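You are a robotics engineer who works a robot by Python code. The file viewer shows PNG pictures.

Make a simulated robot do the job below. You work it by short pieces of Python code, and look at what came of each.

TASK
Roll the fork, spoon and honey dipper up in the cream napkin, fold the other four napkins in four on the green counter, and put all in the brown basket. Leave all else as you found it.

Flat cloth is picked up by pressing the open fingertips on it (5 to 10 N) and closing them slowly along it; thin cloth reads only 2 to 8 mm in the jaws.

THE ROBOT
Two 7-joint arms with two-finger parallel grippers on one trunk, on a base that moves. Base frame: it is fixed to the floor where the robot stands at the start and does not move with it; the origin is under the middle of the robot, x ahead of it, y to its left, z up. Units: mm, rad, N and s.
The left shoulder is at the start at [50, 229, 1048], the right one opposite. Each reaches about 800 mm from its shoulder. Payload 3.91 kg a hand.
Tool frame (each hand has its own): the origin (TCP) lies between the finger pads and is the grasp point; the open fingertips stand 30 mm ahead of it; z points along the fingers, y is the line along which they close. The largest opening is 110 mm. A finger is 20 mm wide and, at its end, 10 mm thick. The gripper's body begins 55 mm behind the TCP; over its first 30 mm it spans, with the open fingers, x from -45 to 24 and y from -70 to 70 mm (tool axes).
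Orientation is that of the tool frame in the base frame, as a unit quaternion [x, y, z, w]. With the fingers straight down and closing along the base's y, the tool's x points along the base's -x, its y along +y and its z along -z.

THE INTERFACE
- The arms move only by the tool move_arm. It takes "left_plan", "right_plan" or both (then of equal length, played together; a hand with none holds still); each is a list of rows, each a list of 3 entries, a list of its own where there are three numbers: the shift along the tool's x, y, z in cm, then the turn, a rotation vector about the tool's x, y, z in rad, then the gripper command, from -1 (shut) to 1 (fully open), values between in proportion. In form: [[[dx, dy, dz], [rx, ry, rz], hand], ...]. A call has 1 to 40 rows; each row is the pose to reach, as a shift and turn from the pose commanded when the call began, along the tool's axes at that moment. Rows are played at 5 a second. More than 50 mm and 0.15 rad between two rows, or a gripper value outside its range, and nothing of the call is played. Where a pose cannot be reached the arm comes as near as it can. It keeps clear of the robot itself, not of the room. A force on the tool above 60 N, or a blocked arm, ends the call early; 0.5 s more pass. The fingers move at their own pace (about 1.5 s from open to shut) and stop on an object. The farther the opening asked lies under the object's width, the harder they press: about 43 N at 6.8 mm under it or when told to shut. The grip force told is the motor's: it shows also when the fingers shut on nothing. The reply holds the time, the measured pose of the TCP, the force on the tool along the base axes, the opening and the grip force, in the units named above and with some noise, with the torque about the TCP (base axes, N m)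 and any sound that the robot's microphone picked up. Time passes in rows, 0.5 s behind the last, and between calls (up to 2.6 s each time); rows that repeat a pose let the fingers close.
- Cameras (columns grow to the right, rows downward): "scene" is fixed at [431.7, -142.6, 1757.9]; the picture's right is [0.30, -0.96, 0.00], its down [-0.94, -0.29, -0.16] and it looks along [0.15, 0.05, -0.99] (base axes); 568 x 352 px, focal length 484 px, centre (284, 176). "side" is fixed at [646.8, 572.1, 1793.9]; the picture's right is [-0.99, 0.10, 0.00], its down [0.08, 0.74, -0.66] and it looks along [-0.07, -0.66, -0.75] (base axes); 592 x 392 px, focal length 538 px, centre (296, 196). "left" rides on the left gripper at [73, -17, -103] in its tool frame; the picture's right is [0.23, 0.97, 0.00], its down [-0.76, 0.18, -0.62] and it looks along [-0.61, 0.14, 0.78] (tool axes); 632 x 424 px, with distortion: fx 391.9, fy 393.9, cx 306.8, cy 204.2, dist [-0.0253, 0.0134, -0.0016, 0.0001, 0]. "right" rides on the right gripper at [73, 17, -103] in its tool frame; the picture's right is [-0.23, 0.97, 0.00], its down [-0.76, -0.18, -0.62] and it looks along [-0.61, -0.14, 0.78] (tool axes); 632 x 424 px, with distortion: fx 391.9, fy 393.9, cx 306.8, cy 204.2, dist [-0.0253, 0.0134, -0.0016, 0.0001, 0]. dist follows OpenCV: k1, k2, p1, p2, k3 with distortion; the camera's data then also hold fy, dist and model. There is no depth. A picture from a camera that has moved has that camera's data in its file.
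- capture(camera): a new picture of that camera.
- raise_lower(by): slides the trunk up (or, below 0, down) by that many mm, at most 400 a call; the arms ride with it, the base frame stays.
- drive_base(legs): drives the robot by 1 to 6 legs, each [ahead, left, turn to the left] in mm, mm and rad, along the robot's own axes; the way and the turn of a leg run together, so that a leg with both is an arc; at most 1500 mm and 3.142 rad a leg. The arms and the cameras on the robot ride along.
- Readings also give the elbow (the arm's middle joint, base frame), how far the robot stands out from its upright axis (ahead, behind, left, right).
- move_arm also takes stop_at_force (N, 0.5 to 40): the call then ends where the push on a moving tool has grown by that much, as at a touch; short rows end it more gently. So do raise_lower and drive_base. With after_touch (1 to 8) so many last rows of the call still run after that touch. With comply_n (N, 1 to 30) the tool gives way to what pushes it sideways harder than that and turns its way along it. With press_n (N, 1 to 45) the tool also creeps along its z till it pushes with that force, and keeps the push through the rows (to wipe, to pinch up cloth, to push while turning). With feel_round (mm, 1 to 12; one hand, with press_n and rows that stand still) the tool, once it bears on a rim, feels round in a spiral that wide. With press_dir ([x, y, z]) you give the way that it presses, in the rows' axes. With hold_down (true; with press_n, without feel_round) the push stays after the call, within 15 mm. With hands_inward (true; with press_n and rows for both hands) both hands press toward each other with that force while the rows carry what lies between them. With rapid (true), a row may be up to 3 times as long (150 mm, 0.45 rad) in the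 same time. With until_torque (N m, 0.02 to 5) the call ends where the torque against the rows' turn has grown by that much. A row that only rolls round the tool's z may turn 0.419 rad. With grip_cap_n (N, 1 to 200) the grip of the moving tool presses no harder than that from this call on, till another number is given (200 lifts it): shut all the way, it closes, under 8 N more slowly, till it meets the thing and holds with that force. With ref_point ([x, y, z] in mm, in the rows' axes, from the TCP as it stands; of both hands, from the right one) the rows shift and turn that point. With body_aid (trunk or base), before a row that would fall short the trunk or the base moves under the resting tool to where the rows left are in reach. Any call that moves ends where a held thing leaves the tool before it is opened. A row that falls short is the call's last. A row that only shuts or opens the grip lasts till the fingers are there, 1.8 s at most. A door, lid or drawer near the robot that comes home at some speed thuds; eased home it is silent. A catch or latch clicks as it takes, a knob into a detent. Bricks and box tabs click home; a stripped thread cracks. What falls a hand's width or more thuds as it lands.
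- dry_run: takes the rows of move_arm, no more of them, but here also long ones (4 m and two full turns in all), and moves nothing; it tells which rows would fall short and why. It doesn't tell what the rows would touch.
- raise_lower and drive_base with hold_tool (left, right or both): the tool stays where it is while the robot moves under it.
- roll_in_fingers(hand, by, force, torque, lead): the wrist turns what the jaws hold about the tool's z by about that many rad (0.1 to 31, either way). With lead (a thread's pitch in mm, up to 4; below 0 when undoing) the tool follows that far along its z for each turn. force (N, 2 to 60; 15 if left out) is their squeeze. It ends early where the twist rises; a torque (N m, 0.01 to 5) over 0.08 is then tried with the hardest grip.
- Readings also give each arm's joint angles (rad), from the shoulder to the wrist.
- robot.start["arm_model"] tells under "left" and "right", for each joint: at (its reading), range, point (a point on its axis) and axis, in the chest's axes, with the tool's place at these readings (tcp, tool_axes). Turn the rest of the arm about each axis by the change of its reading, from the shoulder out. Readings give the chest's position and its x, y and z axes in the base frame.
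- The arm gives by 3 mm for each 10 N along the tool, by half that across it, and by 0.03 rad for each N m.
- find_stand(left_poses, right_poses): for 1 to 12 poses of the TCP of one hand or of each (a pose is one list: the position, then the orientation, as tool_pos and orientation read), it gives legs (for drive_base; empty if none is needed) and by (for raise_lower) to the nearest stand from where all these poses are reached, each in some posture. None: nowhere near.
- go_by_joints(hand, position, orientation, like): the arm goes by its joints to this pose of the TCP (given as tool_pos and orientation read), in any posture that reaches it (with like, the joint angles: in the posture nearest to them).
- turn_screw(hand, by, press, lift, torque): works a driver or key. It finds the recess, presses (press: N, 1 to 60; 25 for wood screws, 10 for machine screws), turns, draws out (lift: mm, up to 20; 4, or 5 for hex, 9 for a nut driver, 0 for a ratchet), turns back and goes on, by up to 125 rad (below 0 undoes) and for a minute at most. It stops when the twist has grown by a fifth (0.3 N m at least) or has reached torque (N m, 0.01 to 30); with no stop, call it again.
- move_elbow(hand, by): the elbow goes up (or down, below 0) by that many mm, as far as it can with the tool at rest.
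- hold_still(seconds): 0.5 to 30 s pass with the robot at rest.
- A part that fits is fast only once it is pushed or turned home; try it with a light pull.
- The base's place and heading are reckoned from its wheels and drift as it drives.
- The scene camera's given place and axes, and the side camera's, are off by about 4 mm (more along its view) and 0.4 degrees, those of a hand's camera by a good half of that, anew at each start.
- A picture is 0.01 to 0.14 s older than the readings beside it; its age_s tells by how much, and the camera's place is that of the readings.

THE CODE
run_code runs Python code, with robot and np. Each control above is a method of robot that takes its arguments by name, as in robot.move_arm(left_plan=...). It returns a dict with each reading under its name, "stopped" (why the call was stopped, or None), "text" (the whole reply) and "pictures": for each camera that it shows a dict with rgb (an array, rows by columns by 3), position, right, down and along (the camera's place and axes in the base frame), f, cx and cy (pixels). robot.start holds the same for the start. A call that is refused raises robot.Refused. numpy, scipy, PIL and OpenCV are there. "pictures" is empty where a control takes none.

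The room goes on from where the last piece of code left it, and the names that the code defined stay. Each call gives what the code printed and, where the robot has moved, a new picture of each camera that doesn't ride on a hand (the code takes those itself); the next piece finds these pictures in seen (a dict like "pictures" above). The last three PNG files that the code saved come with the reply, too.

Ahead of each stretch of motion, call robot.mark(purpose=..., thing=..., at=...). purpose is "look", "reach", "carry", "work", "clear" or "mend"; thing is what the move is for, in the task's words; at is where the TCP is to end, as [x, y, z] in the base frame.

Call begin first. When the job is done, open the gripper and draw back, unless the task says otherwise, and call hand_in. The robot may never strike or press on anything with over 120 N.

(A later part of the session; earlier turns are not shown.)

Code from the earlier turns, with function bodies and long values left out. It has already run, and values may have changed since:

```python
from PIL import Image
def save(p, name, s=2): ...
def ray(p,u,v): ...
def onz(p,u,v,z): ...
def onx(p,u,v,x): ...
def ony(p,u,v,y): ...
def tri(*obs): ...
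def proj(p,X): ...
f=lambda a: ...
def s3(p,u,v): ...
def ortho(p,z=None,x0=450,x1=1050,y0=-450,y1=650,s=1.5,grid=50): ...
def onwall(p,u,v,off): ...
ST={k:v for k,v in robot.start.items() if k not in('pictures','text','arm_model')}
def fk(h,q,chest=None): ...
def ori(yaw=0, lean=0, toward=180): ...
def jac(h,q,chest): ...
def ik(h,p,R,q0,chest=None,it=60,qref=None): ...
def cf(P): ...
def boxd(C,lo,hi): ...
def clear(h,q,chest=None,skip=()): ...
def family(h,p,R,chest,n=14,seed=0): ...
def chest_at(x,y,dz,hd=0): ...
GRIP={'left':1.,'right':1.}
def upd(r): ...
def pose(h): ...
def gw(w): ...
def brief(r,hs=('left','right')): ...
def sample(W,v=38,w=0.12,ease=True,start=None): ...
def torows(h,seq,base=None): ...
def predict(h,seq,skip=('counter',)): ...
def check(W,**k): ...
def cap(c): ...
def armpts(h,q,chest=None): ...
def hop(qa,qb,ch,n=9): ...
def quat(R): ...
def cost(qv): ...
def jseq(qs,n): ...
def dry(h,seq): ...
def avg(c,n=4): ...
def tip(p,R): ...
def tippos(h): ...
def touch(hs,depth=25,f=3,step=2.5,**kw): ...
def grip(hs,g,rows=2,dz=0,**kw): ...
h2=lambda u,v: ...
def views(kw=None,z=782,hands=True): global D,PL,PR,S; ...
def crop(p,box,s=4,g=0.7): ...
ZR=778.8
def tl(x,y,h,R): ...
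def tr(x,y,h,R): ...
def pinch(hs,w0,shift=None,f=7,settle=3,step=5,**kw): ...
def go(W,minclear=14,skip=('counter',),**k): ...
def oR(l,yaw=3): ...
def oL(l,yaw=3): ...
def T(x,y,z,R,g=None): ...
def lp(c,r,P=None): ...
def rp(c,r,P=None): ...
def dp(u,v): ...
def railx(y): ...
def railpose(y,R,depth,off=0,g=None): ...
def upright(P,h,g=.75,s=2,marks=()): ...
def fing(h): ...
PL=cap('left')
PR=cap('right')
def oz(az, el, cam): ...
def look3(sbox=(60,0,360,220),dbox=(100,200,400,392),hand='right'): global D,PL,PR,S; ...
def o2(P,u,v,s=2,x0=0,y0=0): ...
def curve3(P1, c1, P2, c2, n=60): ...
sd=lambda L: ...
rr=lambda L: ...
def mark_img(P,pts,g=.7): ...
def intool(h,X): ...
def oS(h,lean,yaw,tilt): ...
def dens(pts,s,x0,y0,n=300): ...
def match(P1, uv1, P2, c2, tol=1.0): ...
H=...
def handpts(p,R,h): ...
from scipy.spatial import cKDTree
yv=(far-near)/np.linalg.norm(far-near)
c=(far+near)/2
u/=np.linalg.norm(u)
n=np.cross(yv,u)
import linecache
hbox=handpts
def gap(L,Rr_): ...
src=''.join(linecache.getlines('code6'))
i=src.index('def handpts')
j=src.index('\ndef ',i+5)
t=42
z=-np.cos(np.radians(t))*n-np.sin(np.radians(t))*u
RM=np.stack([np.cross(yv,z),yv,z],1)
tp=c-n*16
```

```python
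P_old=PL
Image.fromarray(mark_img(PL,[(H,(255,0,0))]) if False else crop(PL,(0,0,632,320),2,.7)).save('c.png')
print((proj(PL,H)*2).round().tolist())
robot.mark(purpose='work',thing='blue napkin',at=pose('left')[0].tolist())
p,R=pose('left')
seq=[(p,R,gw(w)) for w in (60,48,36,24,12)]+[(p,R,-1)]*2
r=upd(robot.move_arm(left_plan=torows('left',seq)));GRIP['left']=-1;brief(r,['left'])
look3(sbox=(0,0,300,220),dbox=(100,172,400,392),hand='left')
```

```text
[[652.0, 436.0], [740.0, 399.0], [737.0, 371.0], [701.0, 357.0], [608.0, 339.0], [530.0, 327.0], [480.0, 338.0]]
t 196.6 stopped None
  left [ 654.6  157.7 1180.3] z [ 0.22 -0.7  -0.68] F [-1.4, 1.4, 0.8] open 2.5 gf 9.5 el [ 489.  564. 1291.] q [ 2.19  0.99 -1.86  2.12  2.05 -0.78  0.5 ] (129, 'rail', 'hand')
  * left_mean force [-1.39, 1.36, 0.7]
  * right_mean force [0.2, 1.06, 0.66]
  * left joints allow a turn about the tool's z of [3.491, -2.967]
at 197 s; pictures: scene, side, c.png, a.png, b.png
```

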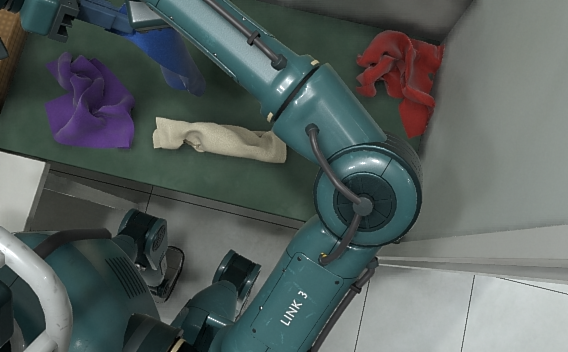

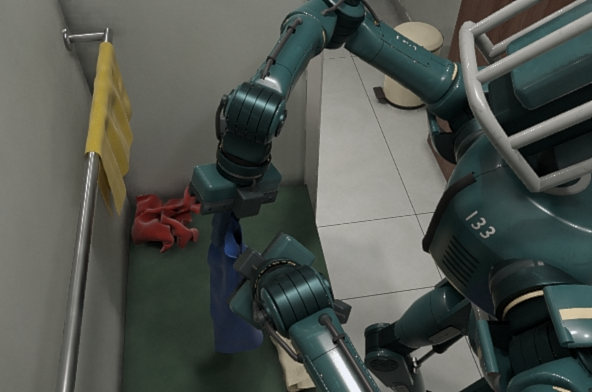

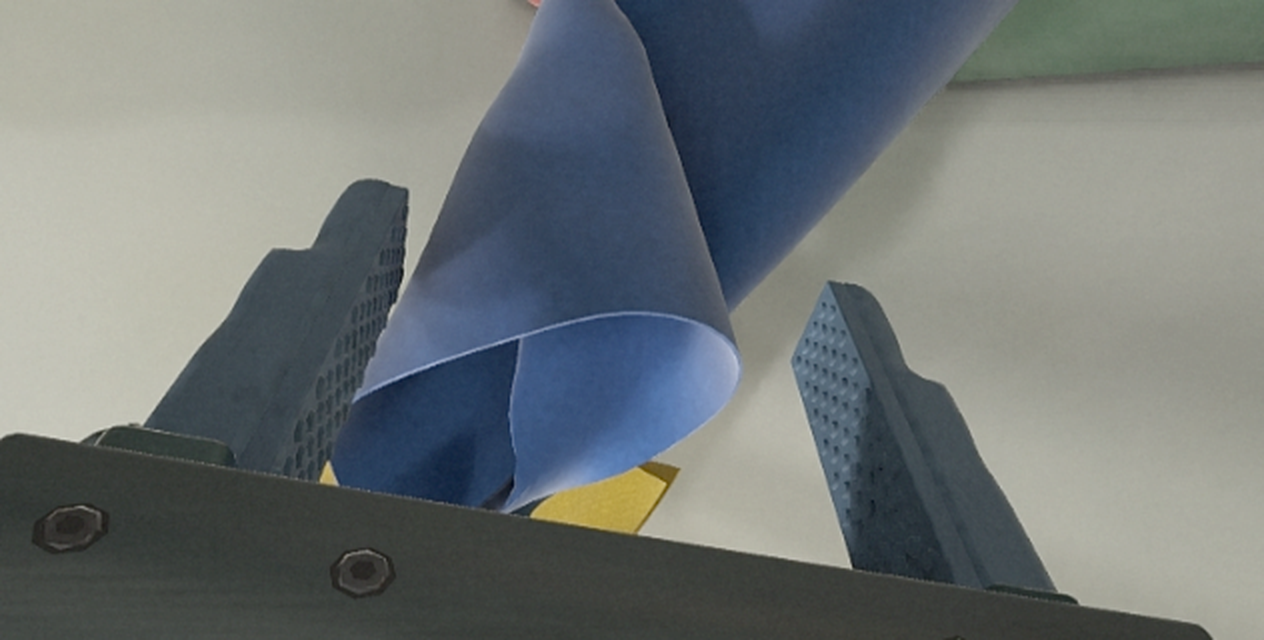

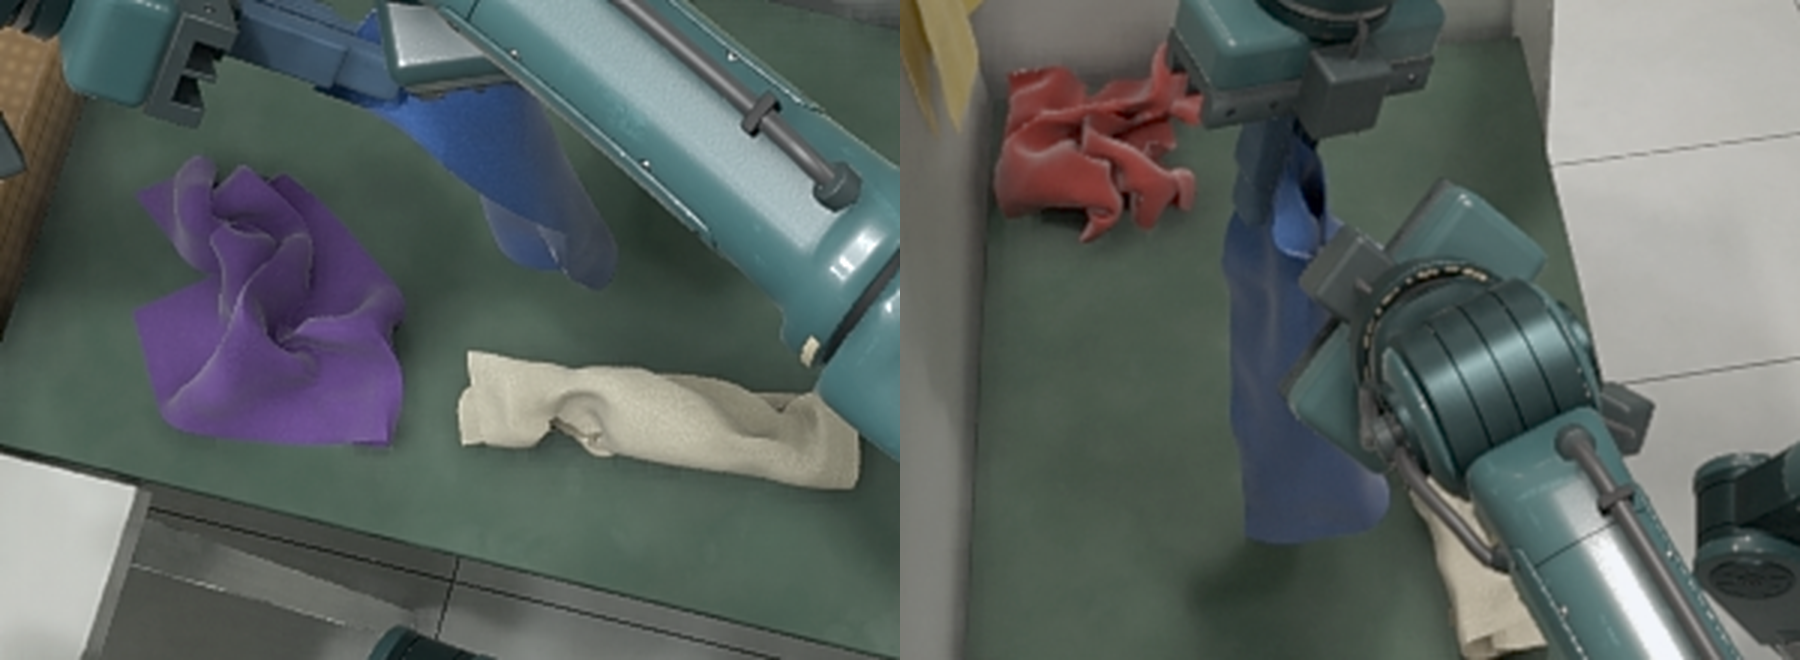

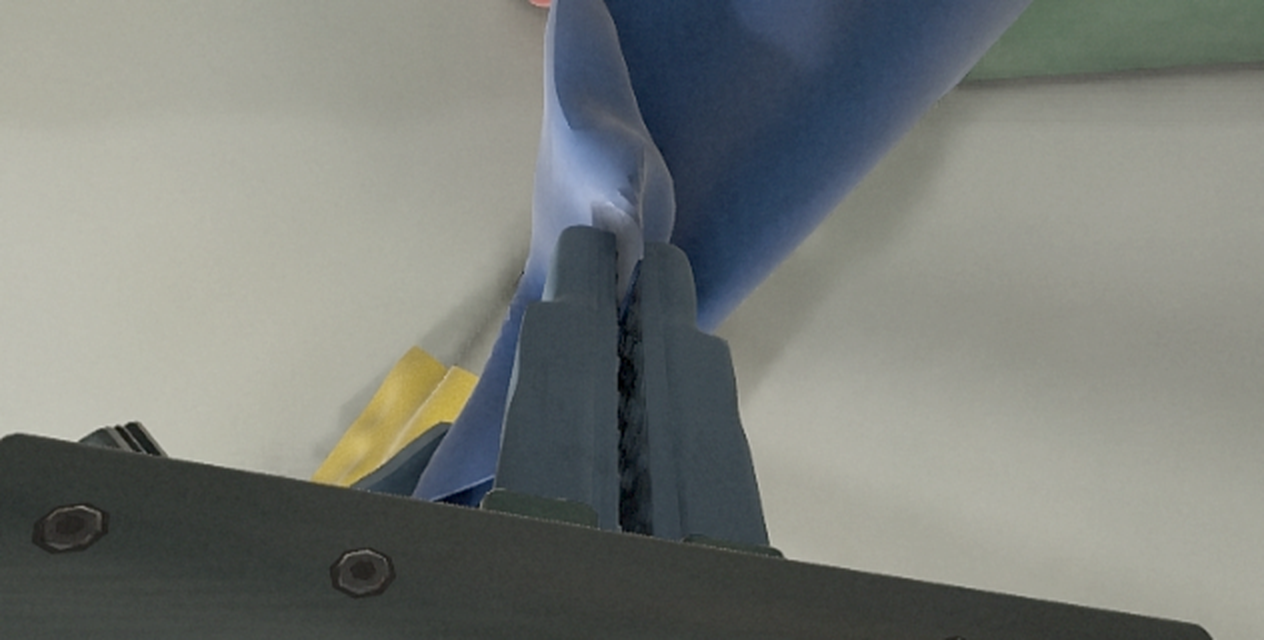

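```python
RLs=oS('left',10,12,36);RRs=oS('right',10,12,-8)
W={'left':[T(690,178,1168,RLs,-1)],'right':[T(705,102,1160,RRs,-1)]}
print(gap(W['left'][-1],W['right'][-1]))
S_=sample(W,v=15,w=0.08);print([gap(a,b) for a,b in zip(S_['left'],S_['right'])])
robot.mark(purpose='work',thing='blue napkin',at=W['left'][-1][0].tolist())
go(W,v=15,w=0.08);
look3(sbox=(0,0,300,220),dbox=(100,172,400,392),hand='left')
Image.fromarray(crop(PR,(0,0,632,320),2,.7)).save('c.png')
```

```text
30.9
[22.0, 22.8, 22.7, 23.5, 23.6, 24.5, 24.9, 26.3, 27.1, 28.9, 30.3, 30.9]
t 199.3 stopped None
  left [ 682.2  194.3 1191.5] z [ 0.26 -0.54 -0.8 ] F [-1.2, 1.0, 0.6] open 2.5 gf 9.2 el [ 493.  560. 1294.] q [ 2.18  0.97 -1.78  2.    1.99 -1.05 -0.27] (104, 'rail', 'hand')
  right [ 699.1  105.2 1189. ] z [ 0.19 -0.1  -0.98] F [0.2, 0.3, 0.2] open 2.2 gf 43.2 el [ 513. -135. 1351.] q [ 2.13  0.01 -1.72  1.27  1.92 -1.62 -0.67] (88, 'rail', 'hand')
  * left joints allow a turn about the tool's z of [2.793, -3.665]
  * right joints allow a turn about the tool's z of [4.014, -2.269]
at 200 s; pictures: scene, side, a.png, b.png, c.png
```

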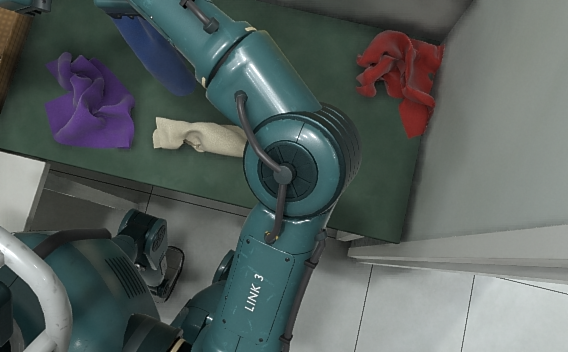

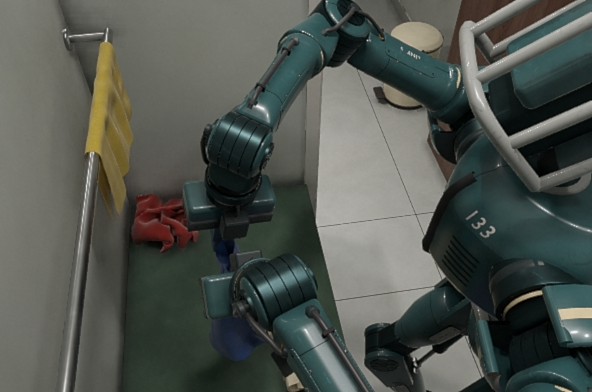

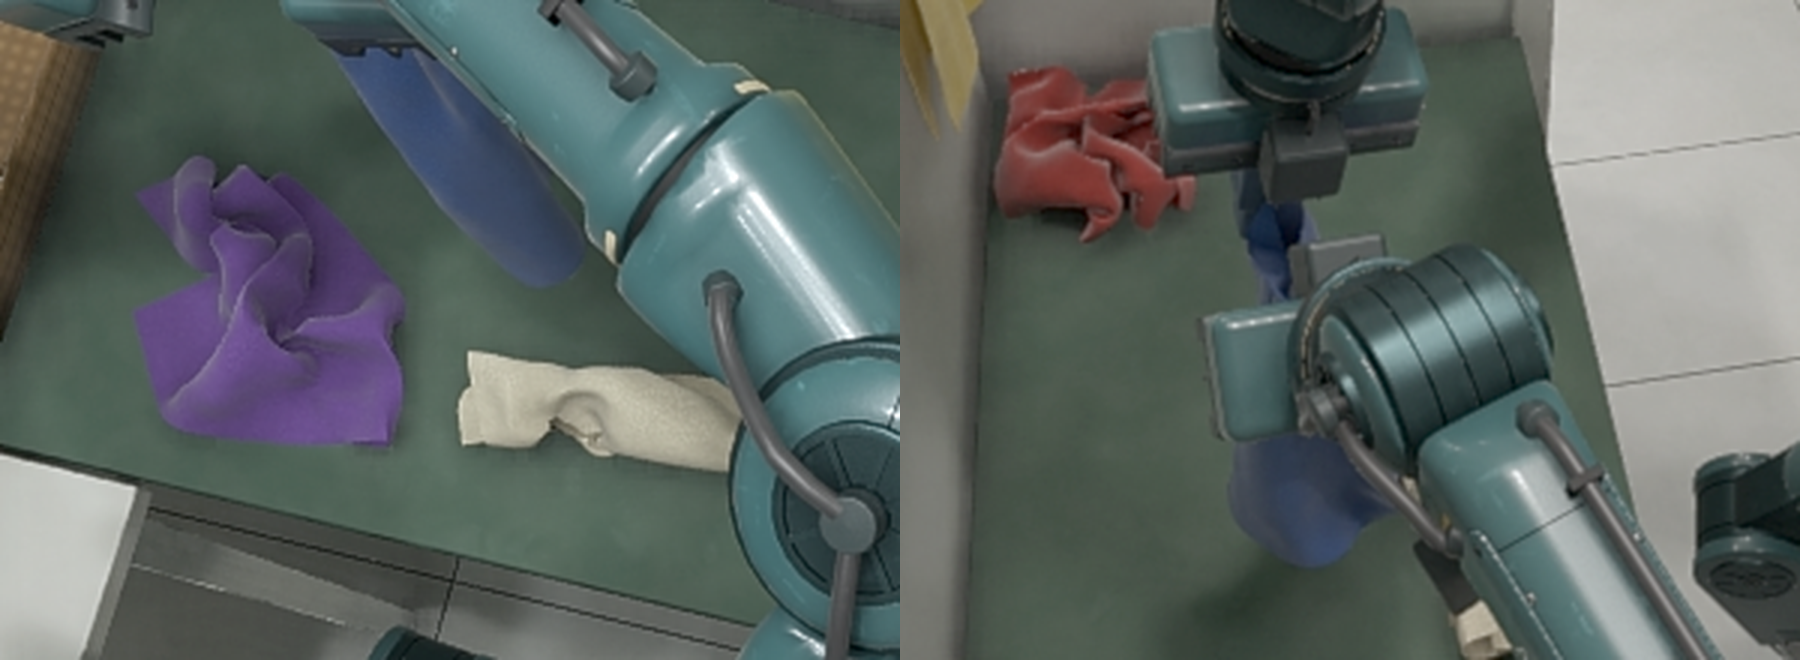

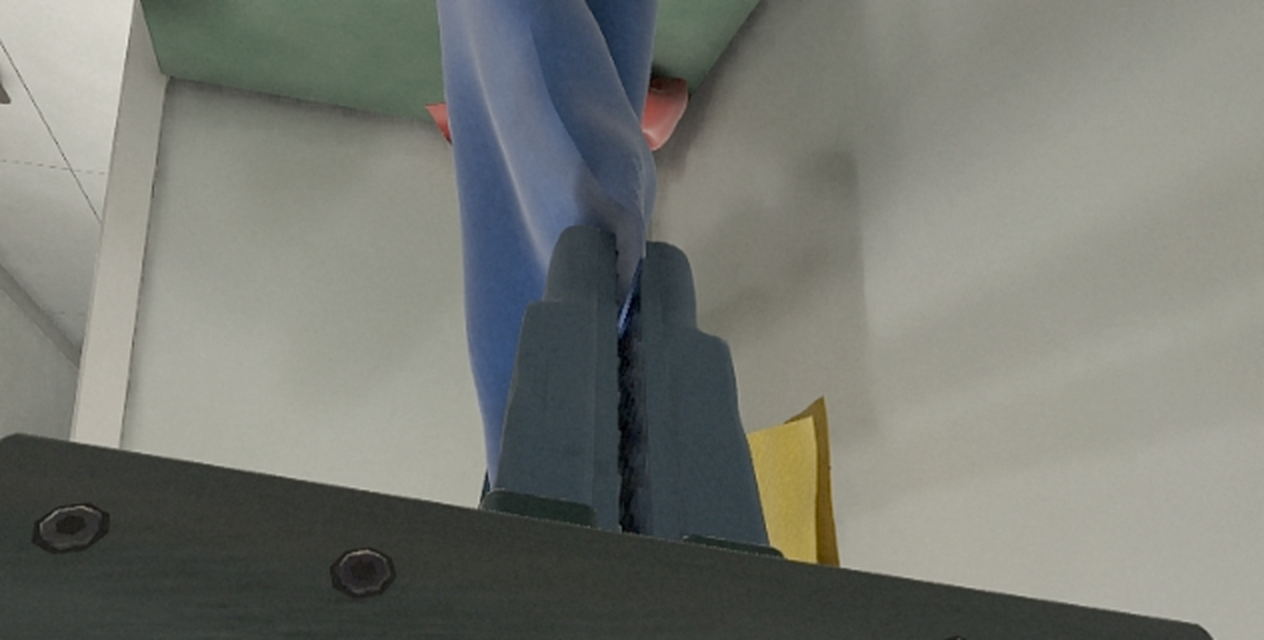

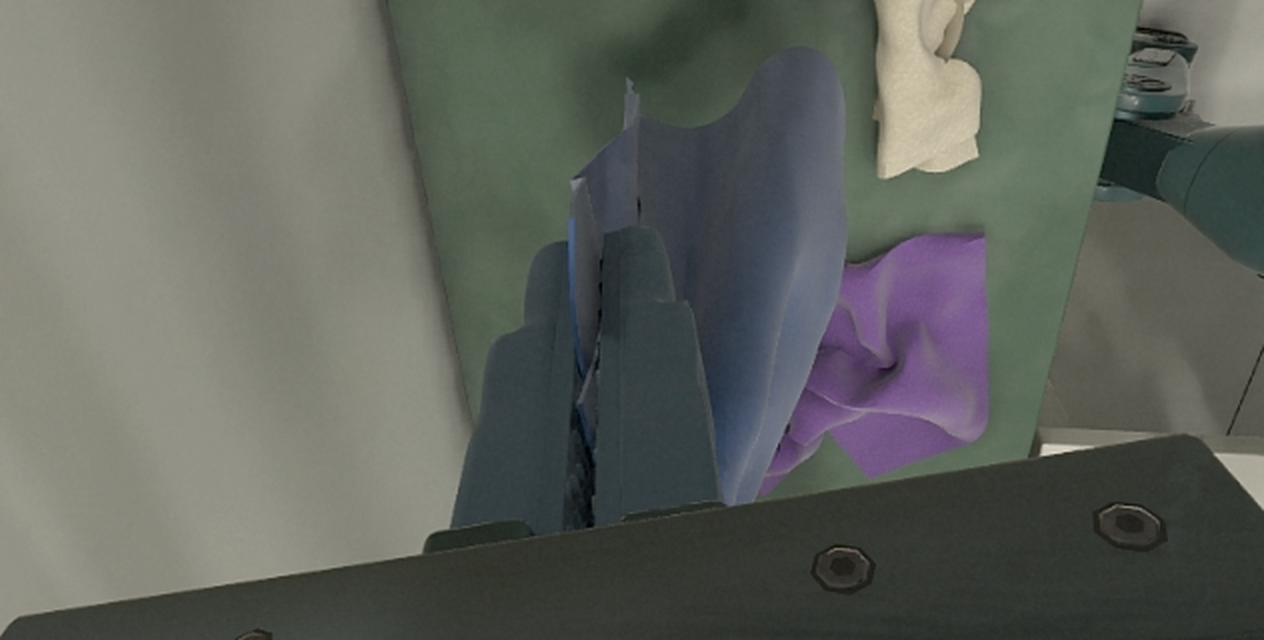

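```python
D=avg('side',8);S=avg('scene',8)
Image.fromarray(crop(D,(190,215,290,320),9,.6)).save('a.png')
Image.fromarray(crop(S,(90,0,215,105),8,.6)).save('b.png')
print(ST['left_grip_force'],proj(D,[tippos('right'),tippos('left')]))
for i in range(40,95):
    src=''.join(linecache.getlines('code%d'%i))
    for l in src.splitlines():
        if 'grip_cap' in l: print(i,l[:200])
```

```text
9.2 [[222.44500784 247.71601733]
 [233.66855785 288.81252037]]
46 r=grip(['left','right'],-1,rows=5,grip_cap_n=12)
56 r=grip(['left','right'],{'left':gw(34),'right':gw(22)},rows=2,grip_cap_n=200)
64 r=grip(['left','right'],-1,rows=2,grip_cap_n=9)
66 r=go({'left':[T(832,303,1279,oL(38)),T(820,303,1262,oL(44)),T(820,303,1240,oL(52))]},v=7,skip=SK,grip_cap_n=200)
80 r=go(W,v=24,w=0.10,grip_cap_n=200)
at 200 s; pictures: a.png, b.png
```

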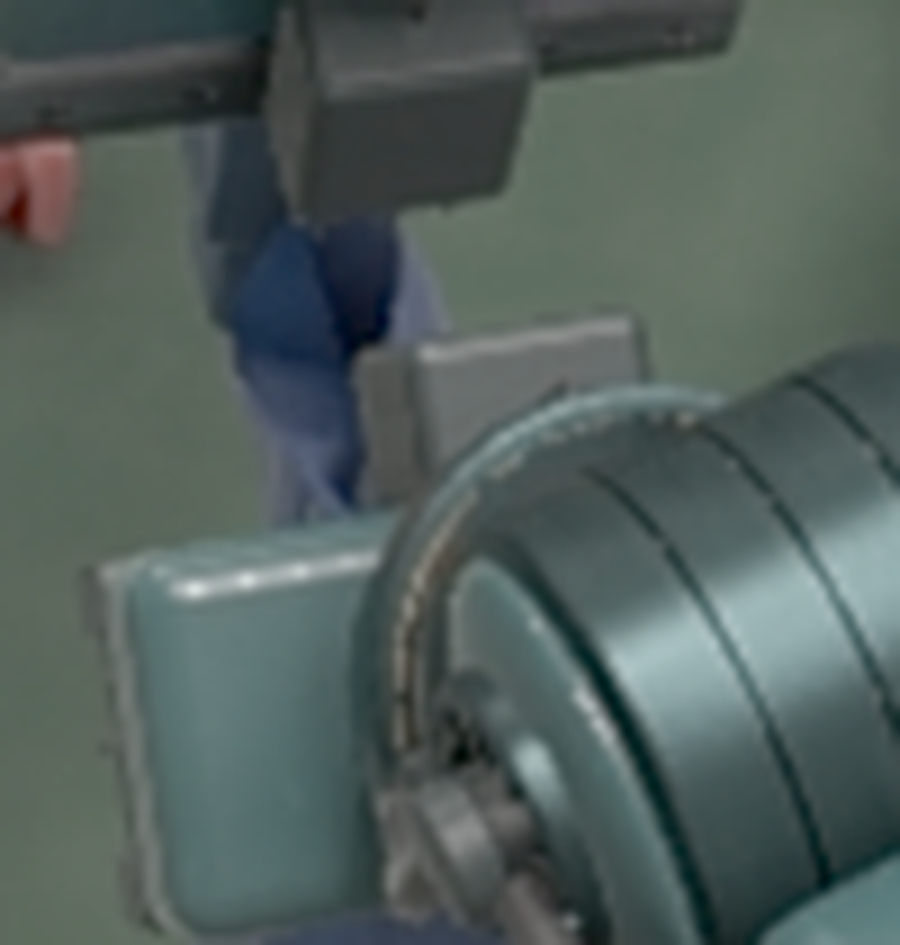

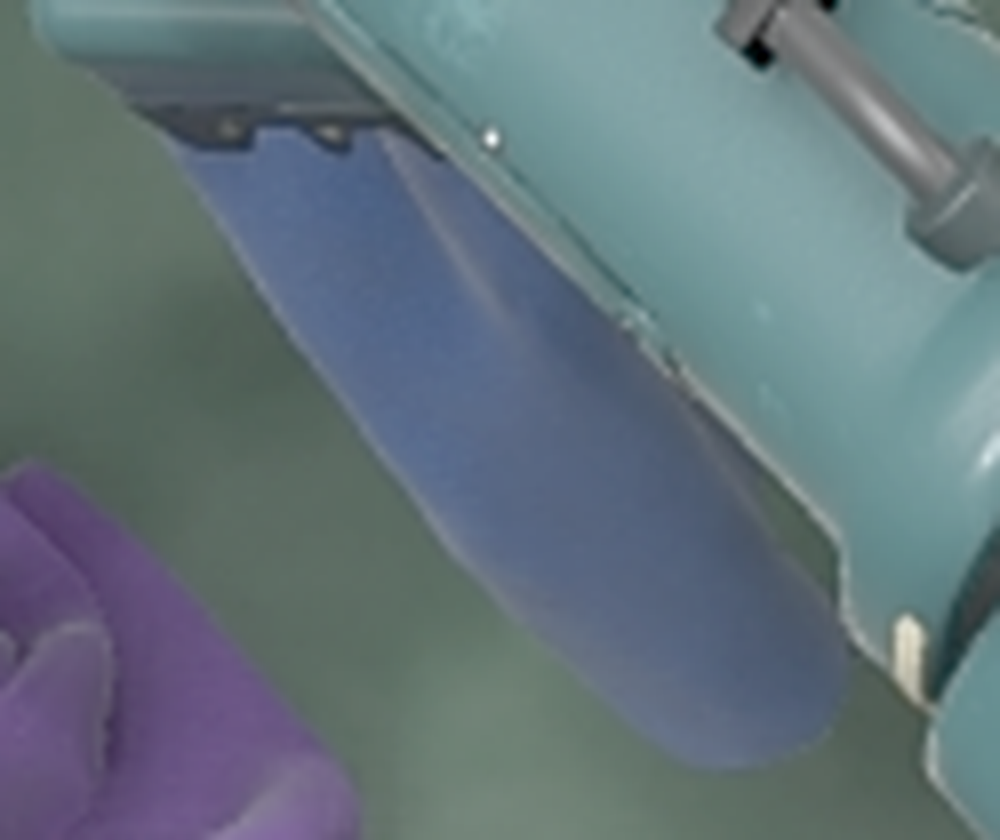

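```python
p,R=pose('left');d=np.array([-0.2,0.98,0.0])
seq=[(p+d*2.5*(i+1),R,-1) for i in range(16)]
r=upd(robot.move_arm(left_plan=torows('left',seq),stop_at_force=2.5));brief(r,['left','right'])
print(tippos('left'),tippos('right'),np.linalg.norm(tippos('left')-tippos('right')))
look3(sbox=(0,0,300,220),dbox=(100,172,400,392),hand='left')
Image.fromarray(crop(PR,(0,0,632,320),2,.7)).save('c.png')
```

```text
t 202.4 stopped stopped in row 10 (left hand): the force on the tool changed by as much as was asked; the commanded pose now lies on the row's line, as far along as the tool got
  left [ 677.8  213.1 1192.5] z [ 0.26 -0.55 -0.8 ] F [-1.3, 0.4, 0.9] open 2.5 gf 8.9 el [ 481.  573. 1285.] q [ 2.18  1.03 -1.76  2.02  2.   -1.09 -0.3 ] (107, 'rail', 'hand')
  right [ 698.8  105.7 1188.7] z [ 0.19 -0.1  -0.98] F [-0.1, 1.1, -0.1] open 2.2 gf 43.2 el [ 513. -135. 1351.] q [ 2.13  0.01 -1.72  1.27  1.92 -1.62 -0.67] (89, 'rail', 'hand')
  * left joints allow a turn about the tool's z of [2.793, -3.665]
  * stopped in row 10 (left hand) the force on the tool changed by as much as was asked; the commanded pose now lies on the row's line, as far along as the tool got
[ 685.71068166  196.71686902 1168.64598283] [ 704.64986416  102.68019099 1159.43124801] 96.3664920294069
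at 203 s; pictures: scene, side, a.png, b.png, c.png
```

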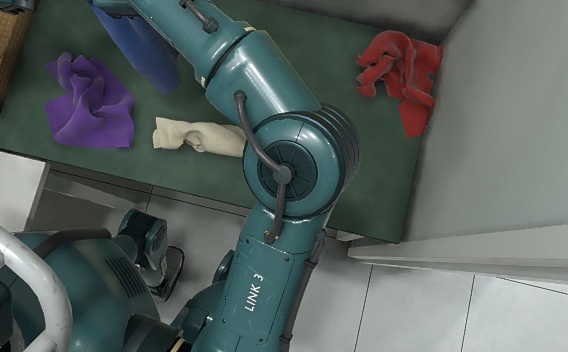

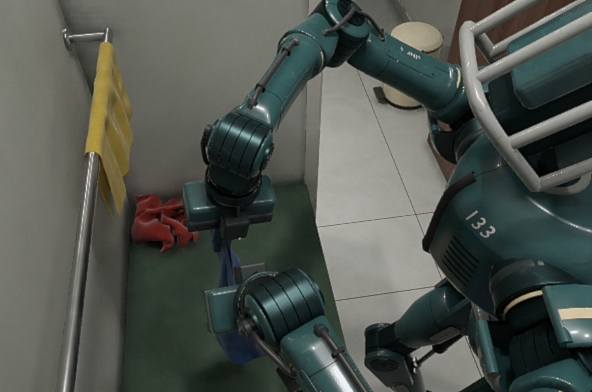

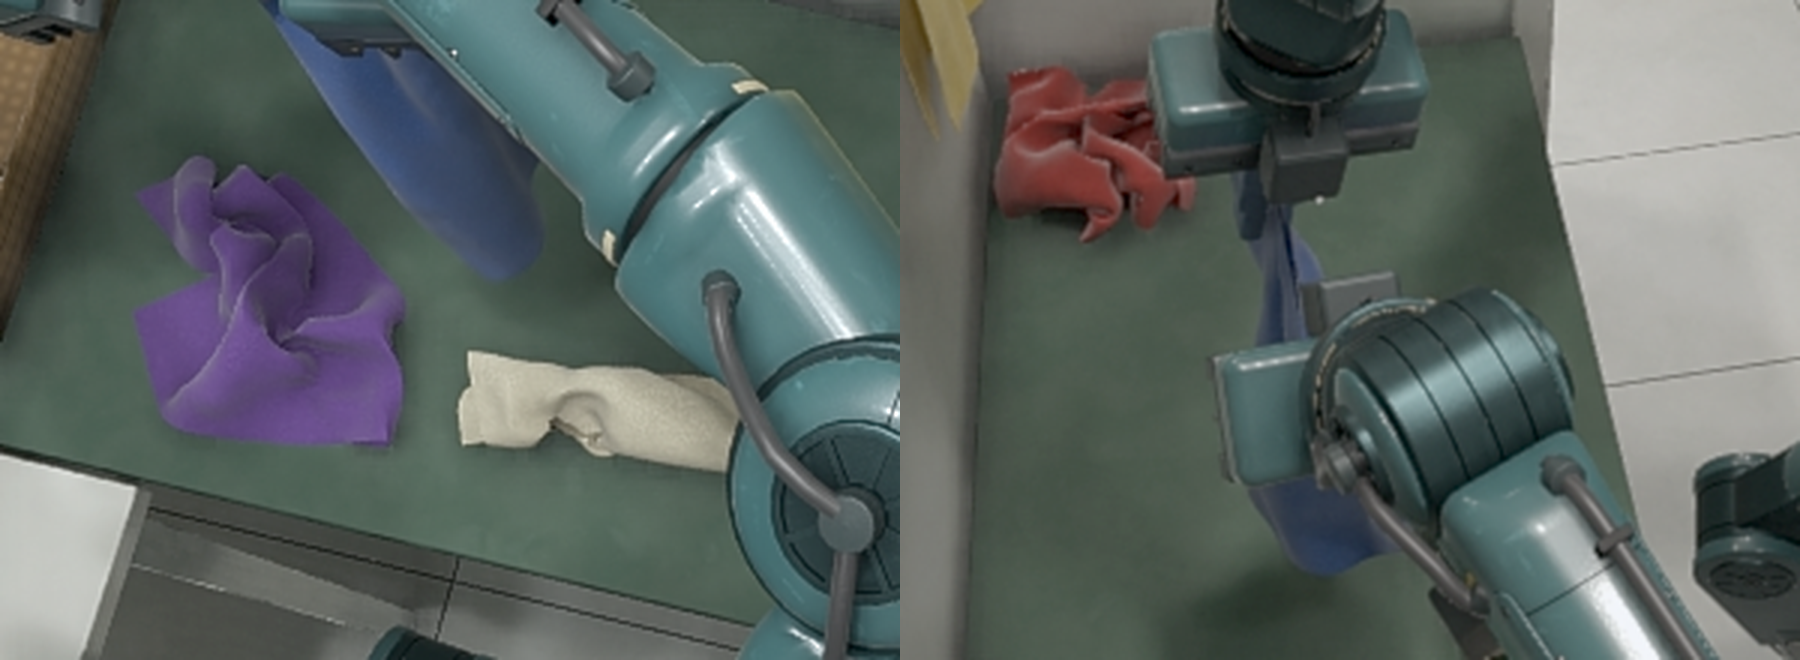

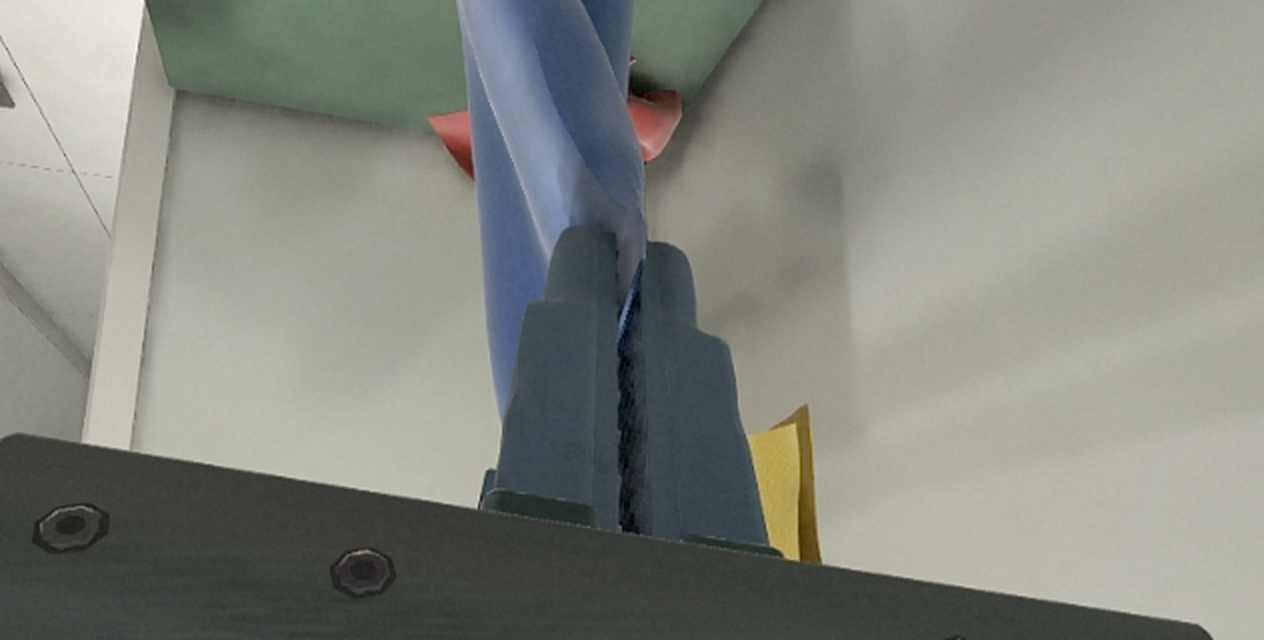

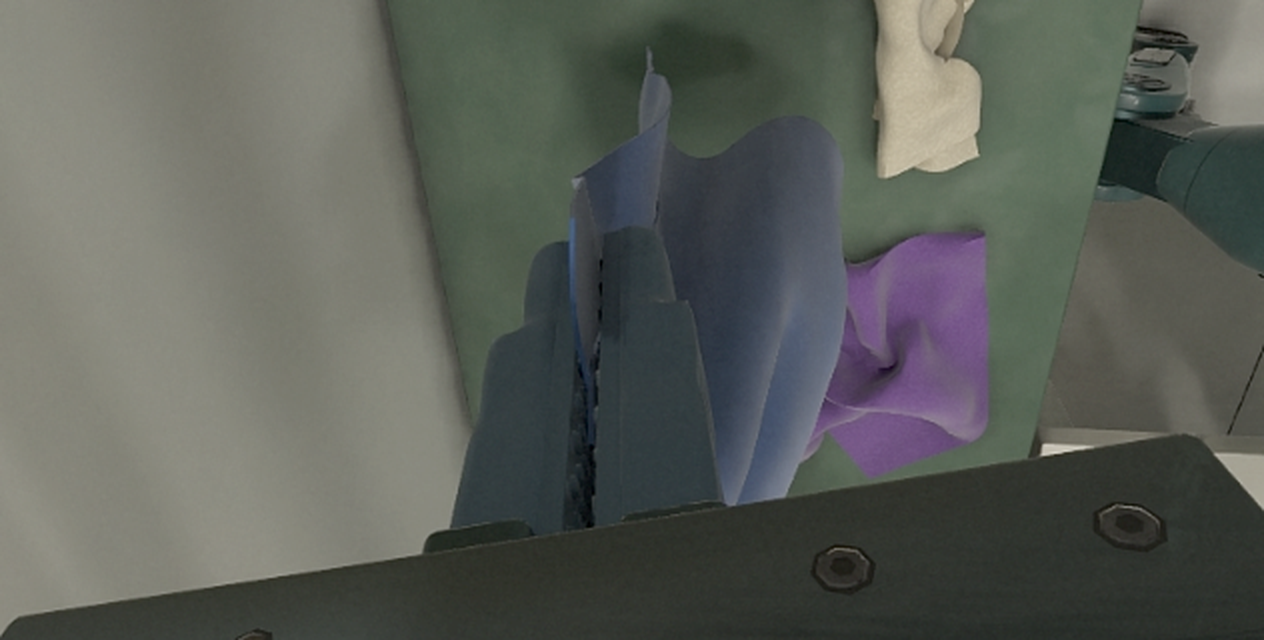

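```python
for uv in [(648,50),(668,100),(670,145),(705,157),(750,130),(790,118),(830,140),(843,220),(838,340),(800,470)]:
    P,u,v=o2(PR,*uv);print('R',uv,[onz(P,u,v,z).round().tolist() for z in (880,900)])
for uv in [(495,280),(535,255),(542,215),(535,165),(460,262)]:
    P,u,v=o2(S,*uv,3);print('S',uv,[onz(P,u,v,z).round().tolist() for z in (880,900)])
for uv in [(348,495),(385,555),(420,574),(460,562),(500,552)]:
    P,u,v=o2(D,*uv,3,100,172);print('D',uv,[onz(P,u,v,z).round().tolist() for z in (880,900)])
Image.fromarray(crop(PR,(260,0,440,270),5,.55)).save('a.png')
Image.fromarray(crop(PL,(200,0,380,270),4,.55)).save('b.png')
```

```text
R (648, 50) [[745.0, 102.0, 880.0], [741.0, 99.0, 900.0]]
R (668, 100) [[734.0, 125.0, 880.0], [731.0, 121.0, 900.0]]
R (670, 145) [[733.0, 147.0, 880.0], [730.0, 142.0, 900.0]]
R (705, 157) [[714.0, 153.0, 880.0], [713.0, 147.0, 900.0]]
R (750, 130) [[692.0, 139.0, 880.0], [691.0, 134.0, 900.0]]
R (790, 118) [[673.0, 132.0, 880.0], [673.0, 128.0, 900.0]]
R (830, 140) [[652.0, 142.0, 880.0], [653.0, 137.0, 900.0]]
R (843, 220) [[640.0, 183.0, 880.0], [642.0, 176.0, 900.0]]
R (838, 340) [[634.0, 253.0, 880.0], [636.0, 243.0, 900.0]]
R (800, 470) [[645.0, 347.0, 880.0], [647.0, 333.0, 900.0]]
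S (495, 280) [[651.0, 162.0, 880.0], [646.0, 155.0, 900.0]]
S (535, 255) [[674.0, 143.0, 880.0], [668.0, 136.0, 900.0]]
S (542, 215) [[700.0, 147.0, 880.0], [694.0, 141.0, 900.0]]
S (535, 165) [[730.0, 163.0, 880.0], [724.0, 156.0, 900.0]]
S (460, 262) [[655.0, 187.0, 880.0], [650.0, 179.0, 900.0]]
D (348, 495) [[746.0, 96.0, 880.0], [744.0, 106.0, 900.0]]
D (385, 555) [[724.0, 137.0, 880.0], [722.0, 147.0, 900.0]]
D (420, 574) [[704.0, 151.0, 880.0], [702.0, 161.0, 900.0]]
D (460, 562) [[680.0, 146.0, 880.0], [679.0, 156.0, 900.0]]
D (500, 552) [[655.0, 143.0, 880.0], [655.0, 152.0, 900.0]]
at 203 s; pictures: a.png, b.png
```

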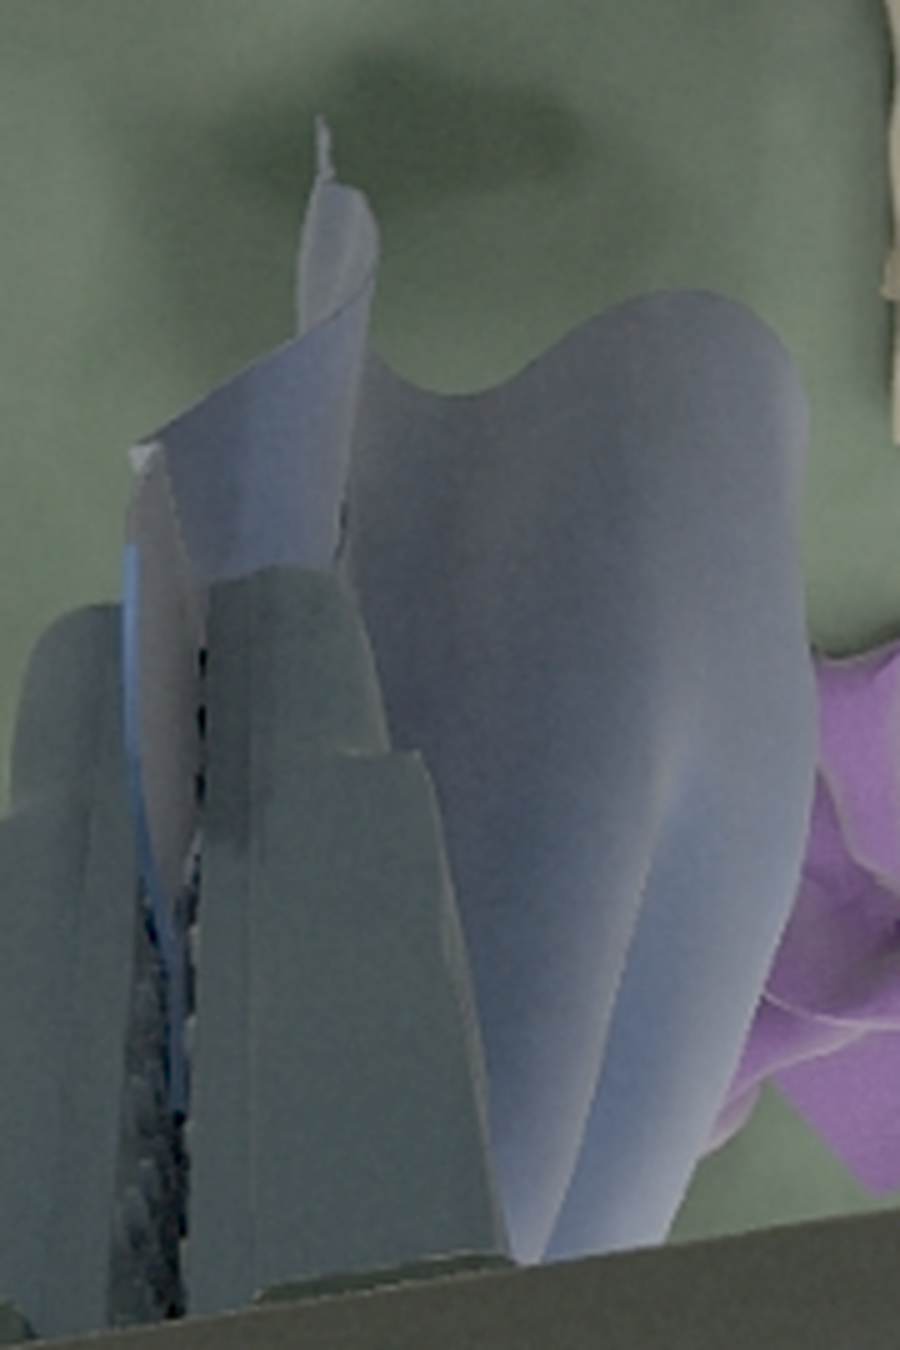

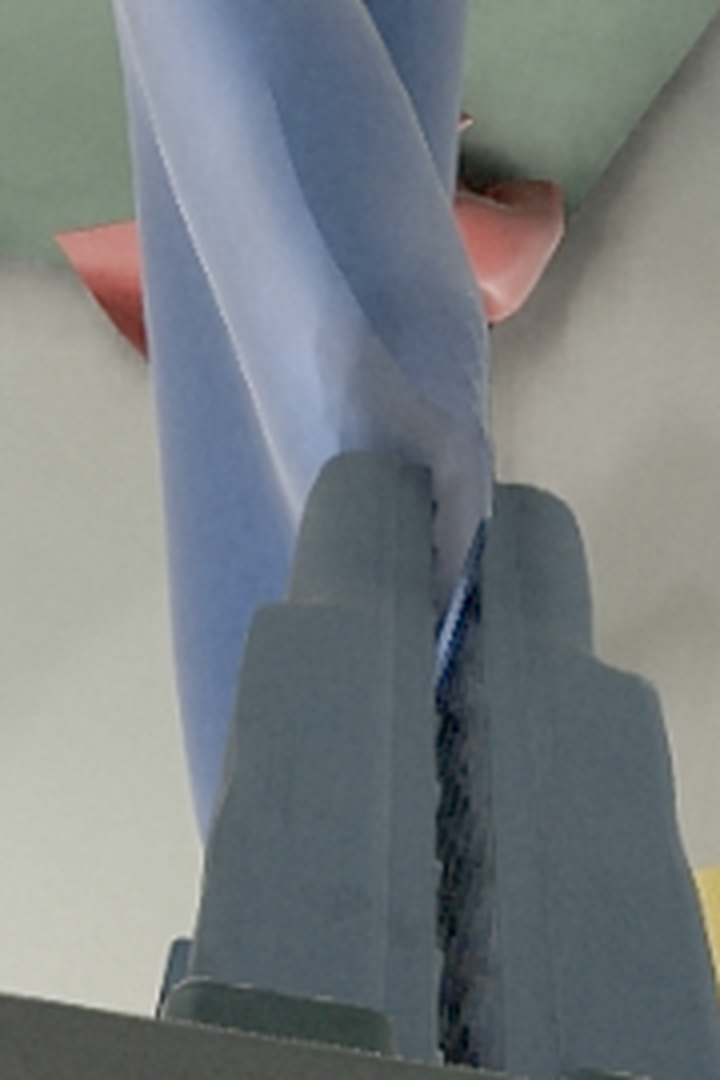

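```python
def pair(x,y,h,yaw,lean,sep=92,dz=22,tL=32,tR=-4,g=-1):
    a=np.radians(yaw);e=np.array([-np.sin(a),np.cos(a),0])
    Rl=oS('left',lean,yaw,tL);Rr=oS('right',lean,yaw,tR);pr=np.array([x,y,ZR+h])
    up=-oR(lean,yaw)[:,2]
    return T(*(pr+e*sep+up*(dz-4)+[0,0,4]),Rl,g),T(*pr,Rr,g)
def PW(L): return {'left':[a for a,b in L],'right':[b for a,b in L]}
W=PW([pair(685,190,305,-12,4)]);print(gap(W['left'][0],W['right'][0]))
W2=PW([pair(685,190,305,-12,4),pair(710,195,268,-12,6),pair(745,200,245,-8,10),pair(790,203,198,-2,20),pair(835,205,155,3,30),pair(875,207,120,3,38),pair(830,205,118,3,35),pair(770,202,75,3,30),pair(745,200,15,3,28)])
check(W2,v=20,w=0.08);
```

```text
46.4
left 30 rows {'clear': (41, 'back', 'hand', 19), 'ikerr': np.float64(0.0), 'lim': np.float64(0.48), 'q': [1.4, 1.14, -2.07, 1.85, 1.08, -0.25, -0.54], 'el': [480.0, 590.0, 1153.0]}
right 30 rows {'clear': (21, 'back', 'hand', 19), 'ikerr': np.float64(80.9), 'lim': np.float64(0.02), 'q': [1.18, -0.25, -1.77, 1.04, 0.77, -1.23, -0.21], 'el': [530.0, -56.0, 1072.0]}
dry: right hand would fall short: row 19, 20 (row 19: joint 2 at its end (1 is at the shoulder); short by 20.0 mm and 0.035 rad; another posture of the arm reaches the last pose; with body_aid the robot looks for a place from which the rows are in reach)
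at 203 s; pictures: scene, side
```

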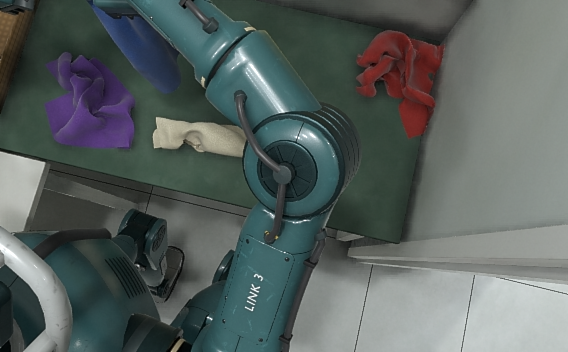

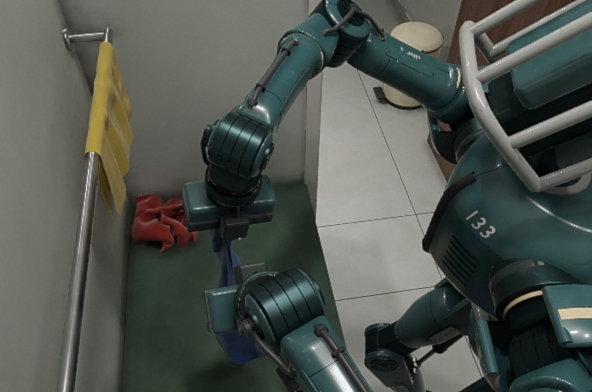

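```python
L1=[pair(680,180,305,-12,4),pair(705,183,268,-12,6),pair(740,186,245,-8,12,tR=0),pair(785,188,198,-2,24,tR=3),pair(830,190,155,3,36,tR=6),pair(872,192,120,3,46,tR=8)]
W2=PW(L1+[pair(830,190,118,3,40,tR=5),pair(770,187,75,3,32,tR=0),pair(745,185,15,3,28)])
S_=sample(W2,v=20,w=0.08)
for h in S_: print(predict(h,S_[h]))
print(dry(S_) if False else '')
n_=len(S_['left']);print(robot.dry_run(**{h+'_plan':torows(h,S_[h]) for h in S_})['text'])
```

```text
{'clear': (59, 'back', 'hand', 18), 'ikerr': np.float64(0.1), 'lim': np.float64(0.51), 'q': [1.35, 1.11, -2.01, 1.86, 0.99, -0.29, -0.44], 'el': [485.0, 586.0, 1146.0]}
{'clear': (25, 'roll', 'hand', 28), 'ikerr': np.float64(0.0), 'lim': np.float64(0.04), 'q': [1.53, -0.36, -2.3, 1.1, 1.28, -0.91, 0.03], 'el': [545.0, -30.0, 1163.0]}

every row is in reach
at 203 s; pictures: scene, side
```

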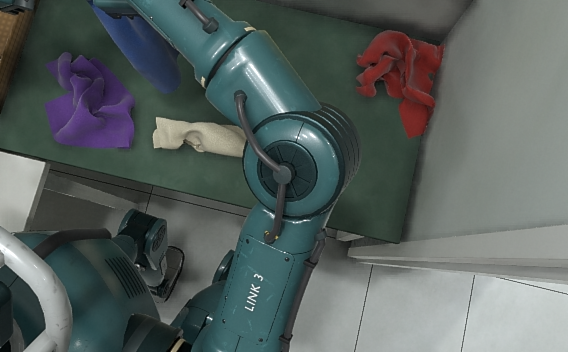

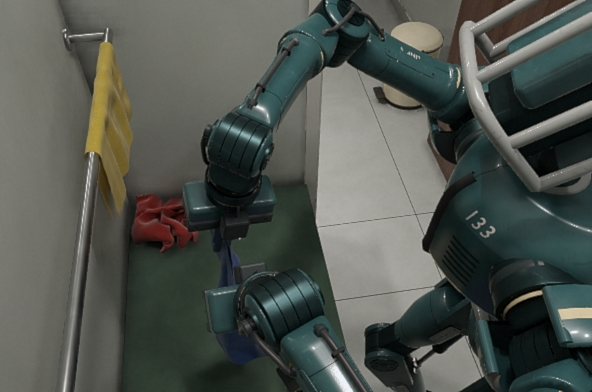

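```python
robot.mark(purpose='carry',thing='blue napkin',at=L1[0][1][0].tolist())
go(PW(L1[:1]),v=18,w=0.06);
def look4(sbox=(0,0,300,220),dbox=(100,172,400,392)):
    global PL,PR,S,D
    S=avg('scene',4);D=avg('side',4);PL=avg('left',2);PR=avg('right',2)
    a=crop(S,sbox,3,.8);b=crop(D,dbox,3,.7);H_=max(a.shape[0],b.shape[0])
    pad=lambda x:np.pad(x,((0,H_-x.shape[0]),(0,0),(0,0)))
    Image.fromarray(np.concatenate([pad(a),pad(b)],1)).save('a.png')
    Image.fromarray(np.concatenate([crop(PL,(0,0,632,320),2,.7),crop(PR,(0,0,632,320),2,.7)],0)).save('b.png')
look4()
```

```text
t 205.5 stopped None
  left [ 700.4  286.3 1130.7] z [-0.06 -0.53 -0.85] F [-0.5, 0.6, 0.4] open 2.5 gf 9.0 el [ 486.  582. 1245.] q [ 1.96  1.09 -1.74  1.75  2.22 -1.36 -1.04] (74, 'rail', 'hand')
  right [ 678.8  182.6 1113.3] z [ 0.05 -0.09 -0.99] F [0.2, 0.0, 0.4] open 2.2 gf 42.8 el [ 529.  -67. 1312.] q [ 2.01 -0.22 -1.78  1.12  2.   -1.57 -0.21] (111, 'rail', 'hand')
  * left joints allow a turn about the tool's z of [1.92, -4.363]
  * right joints allow a turn about the tool's z of [3.316, -2.793]
at 206 s; pictures: scene, side, a.png, b.png
```

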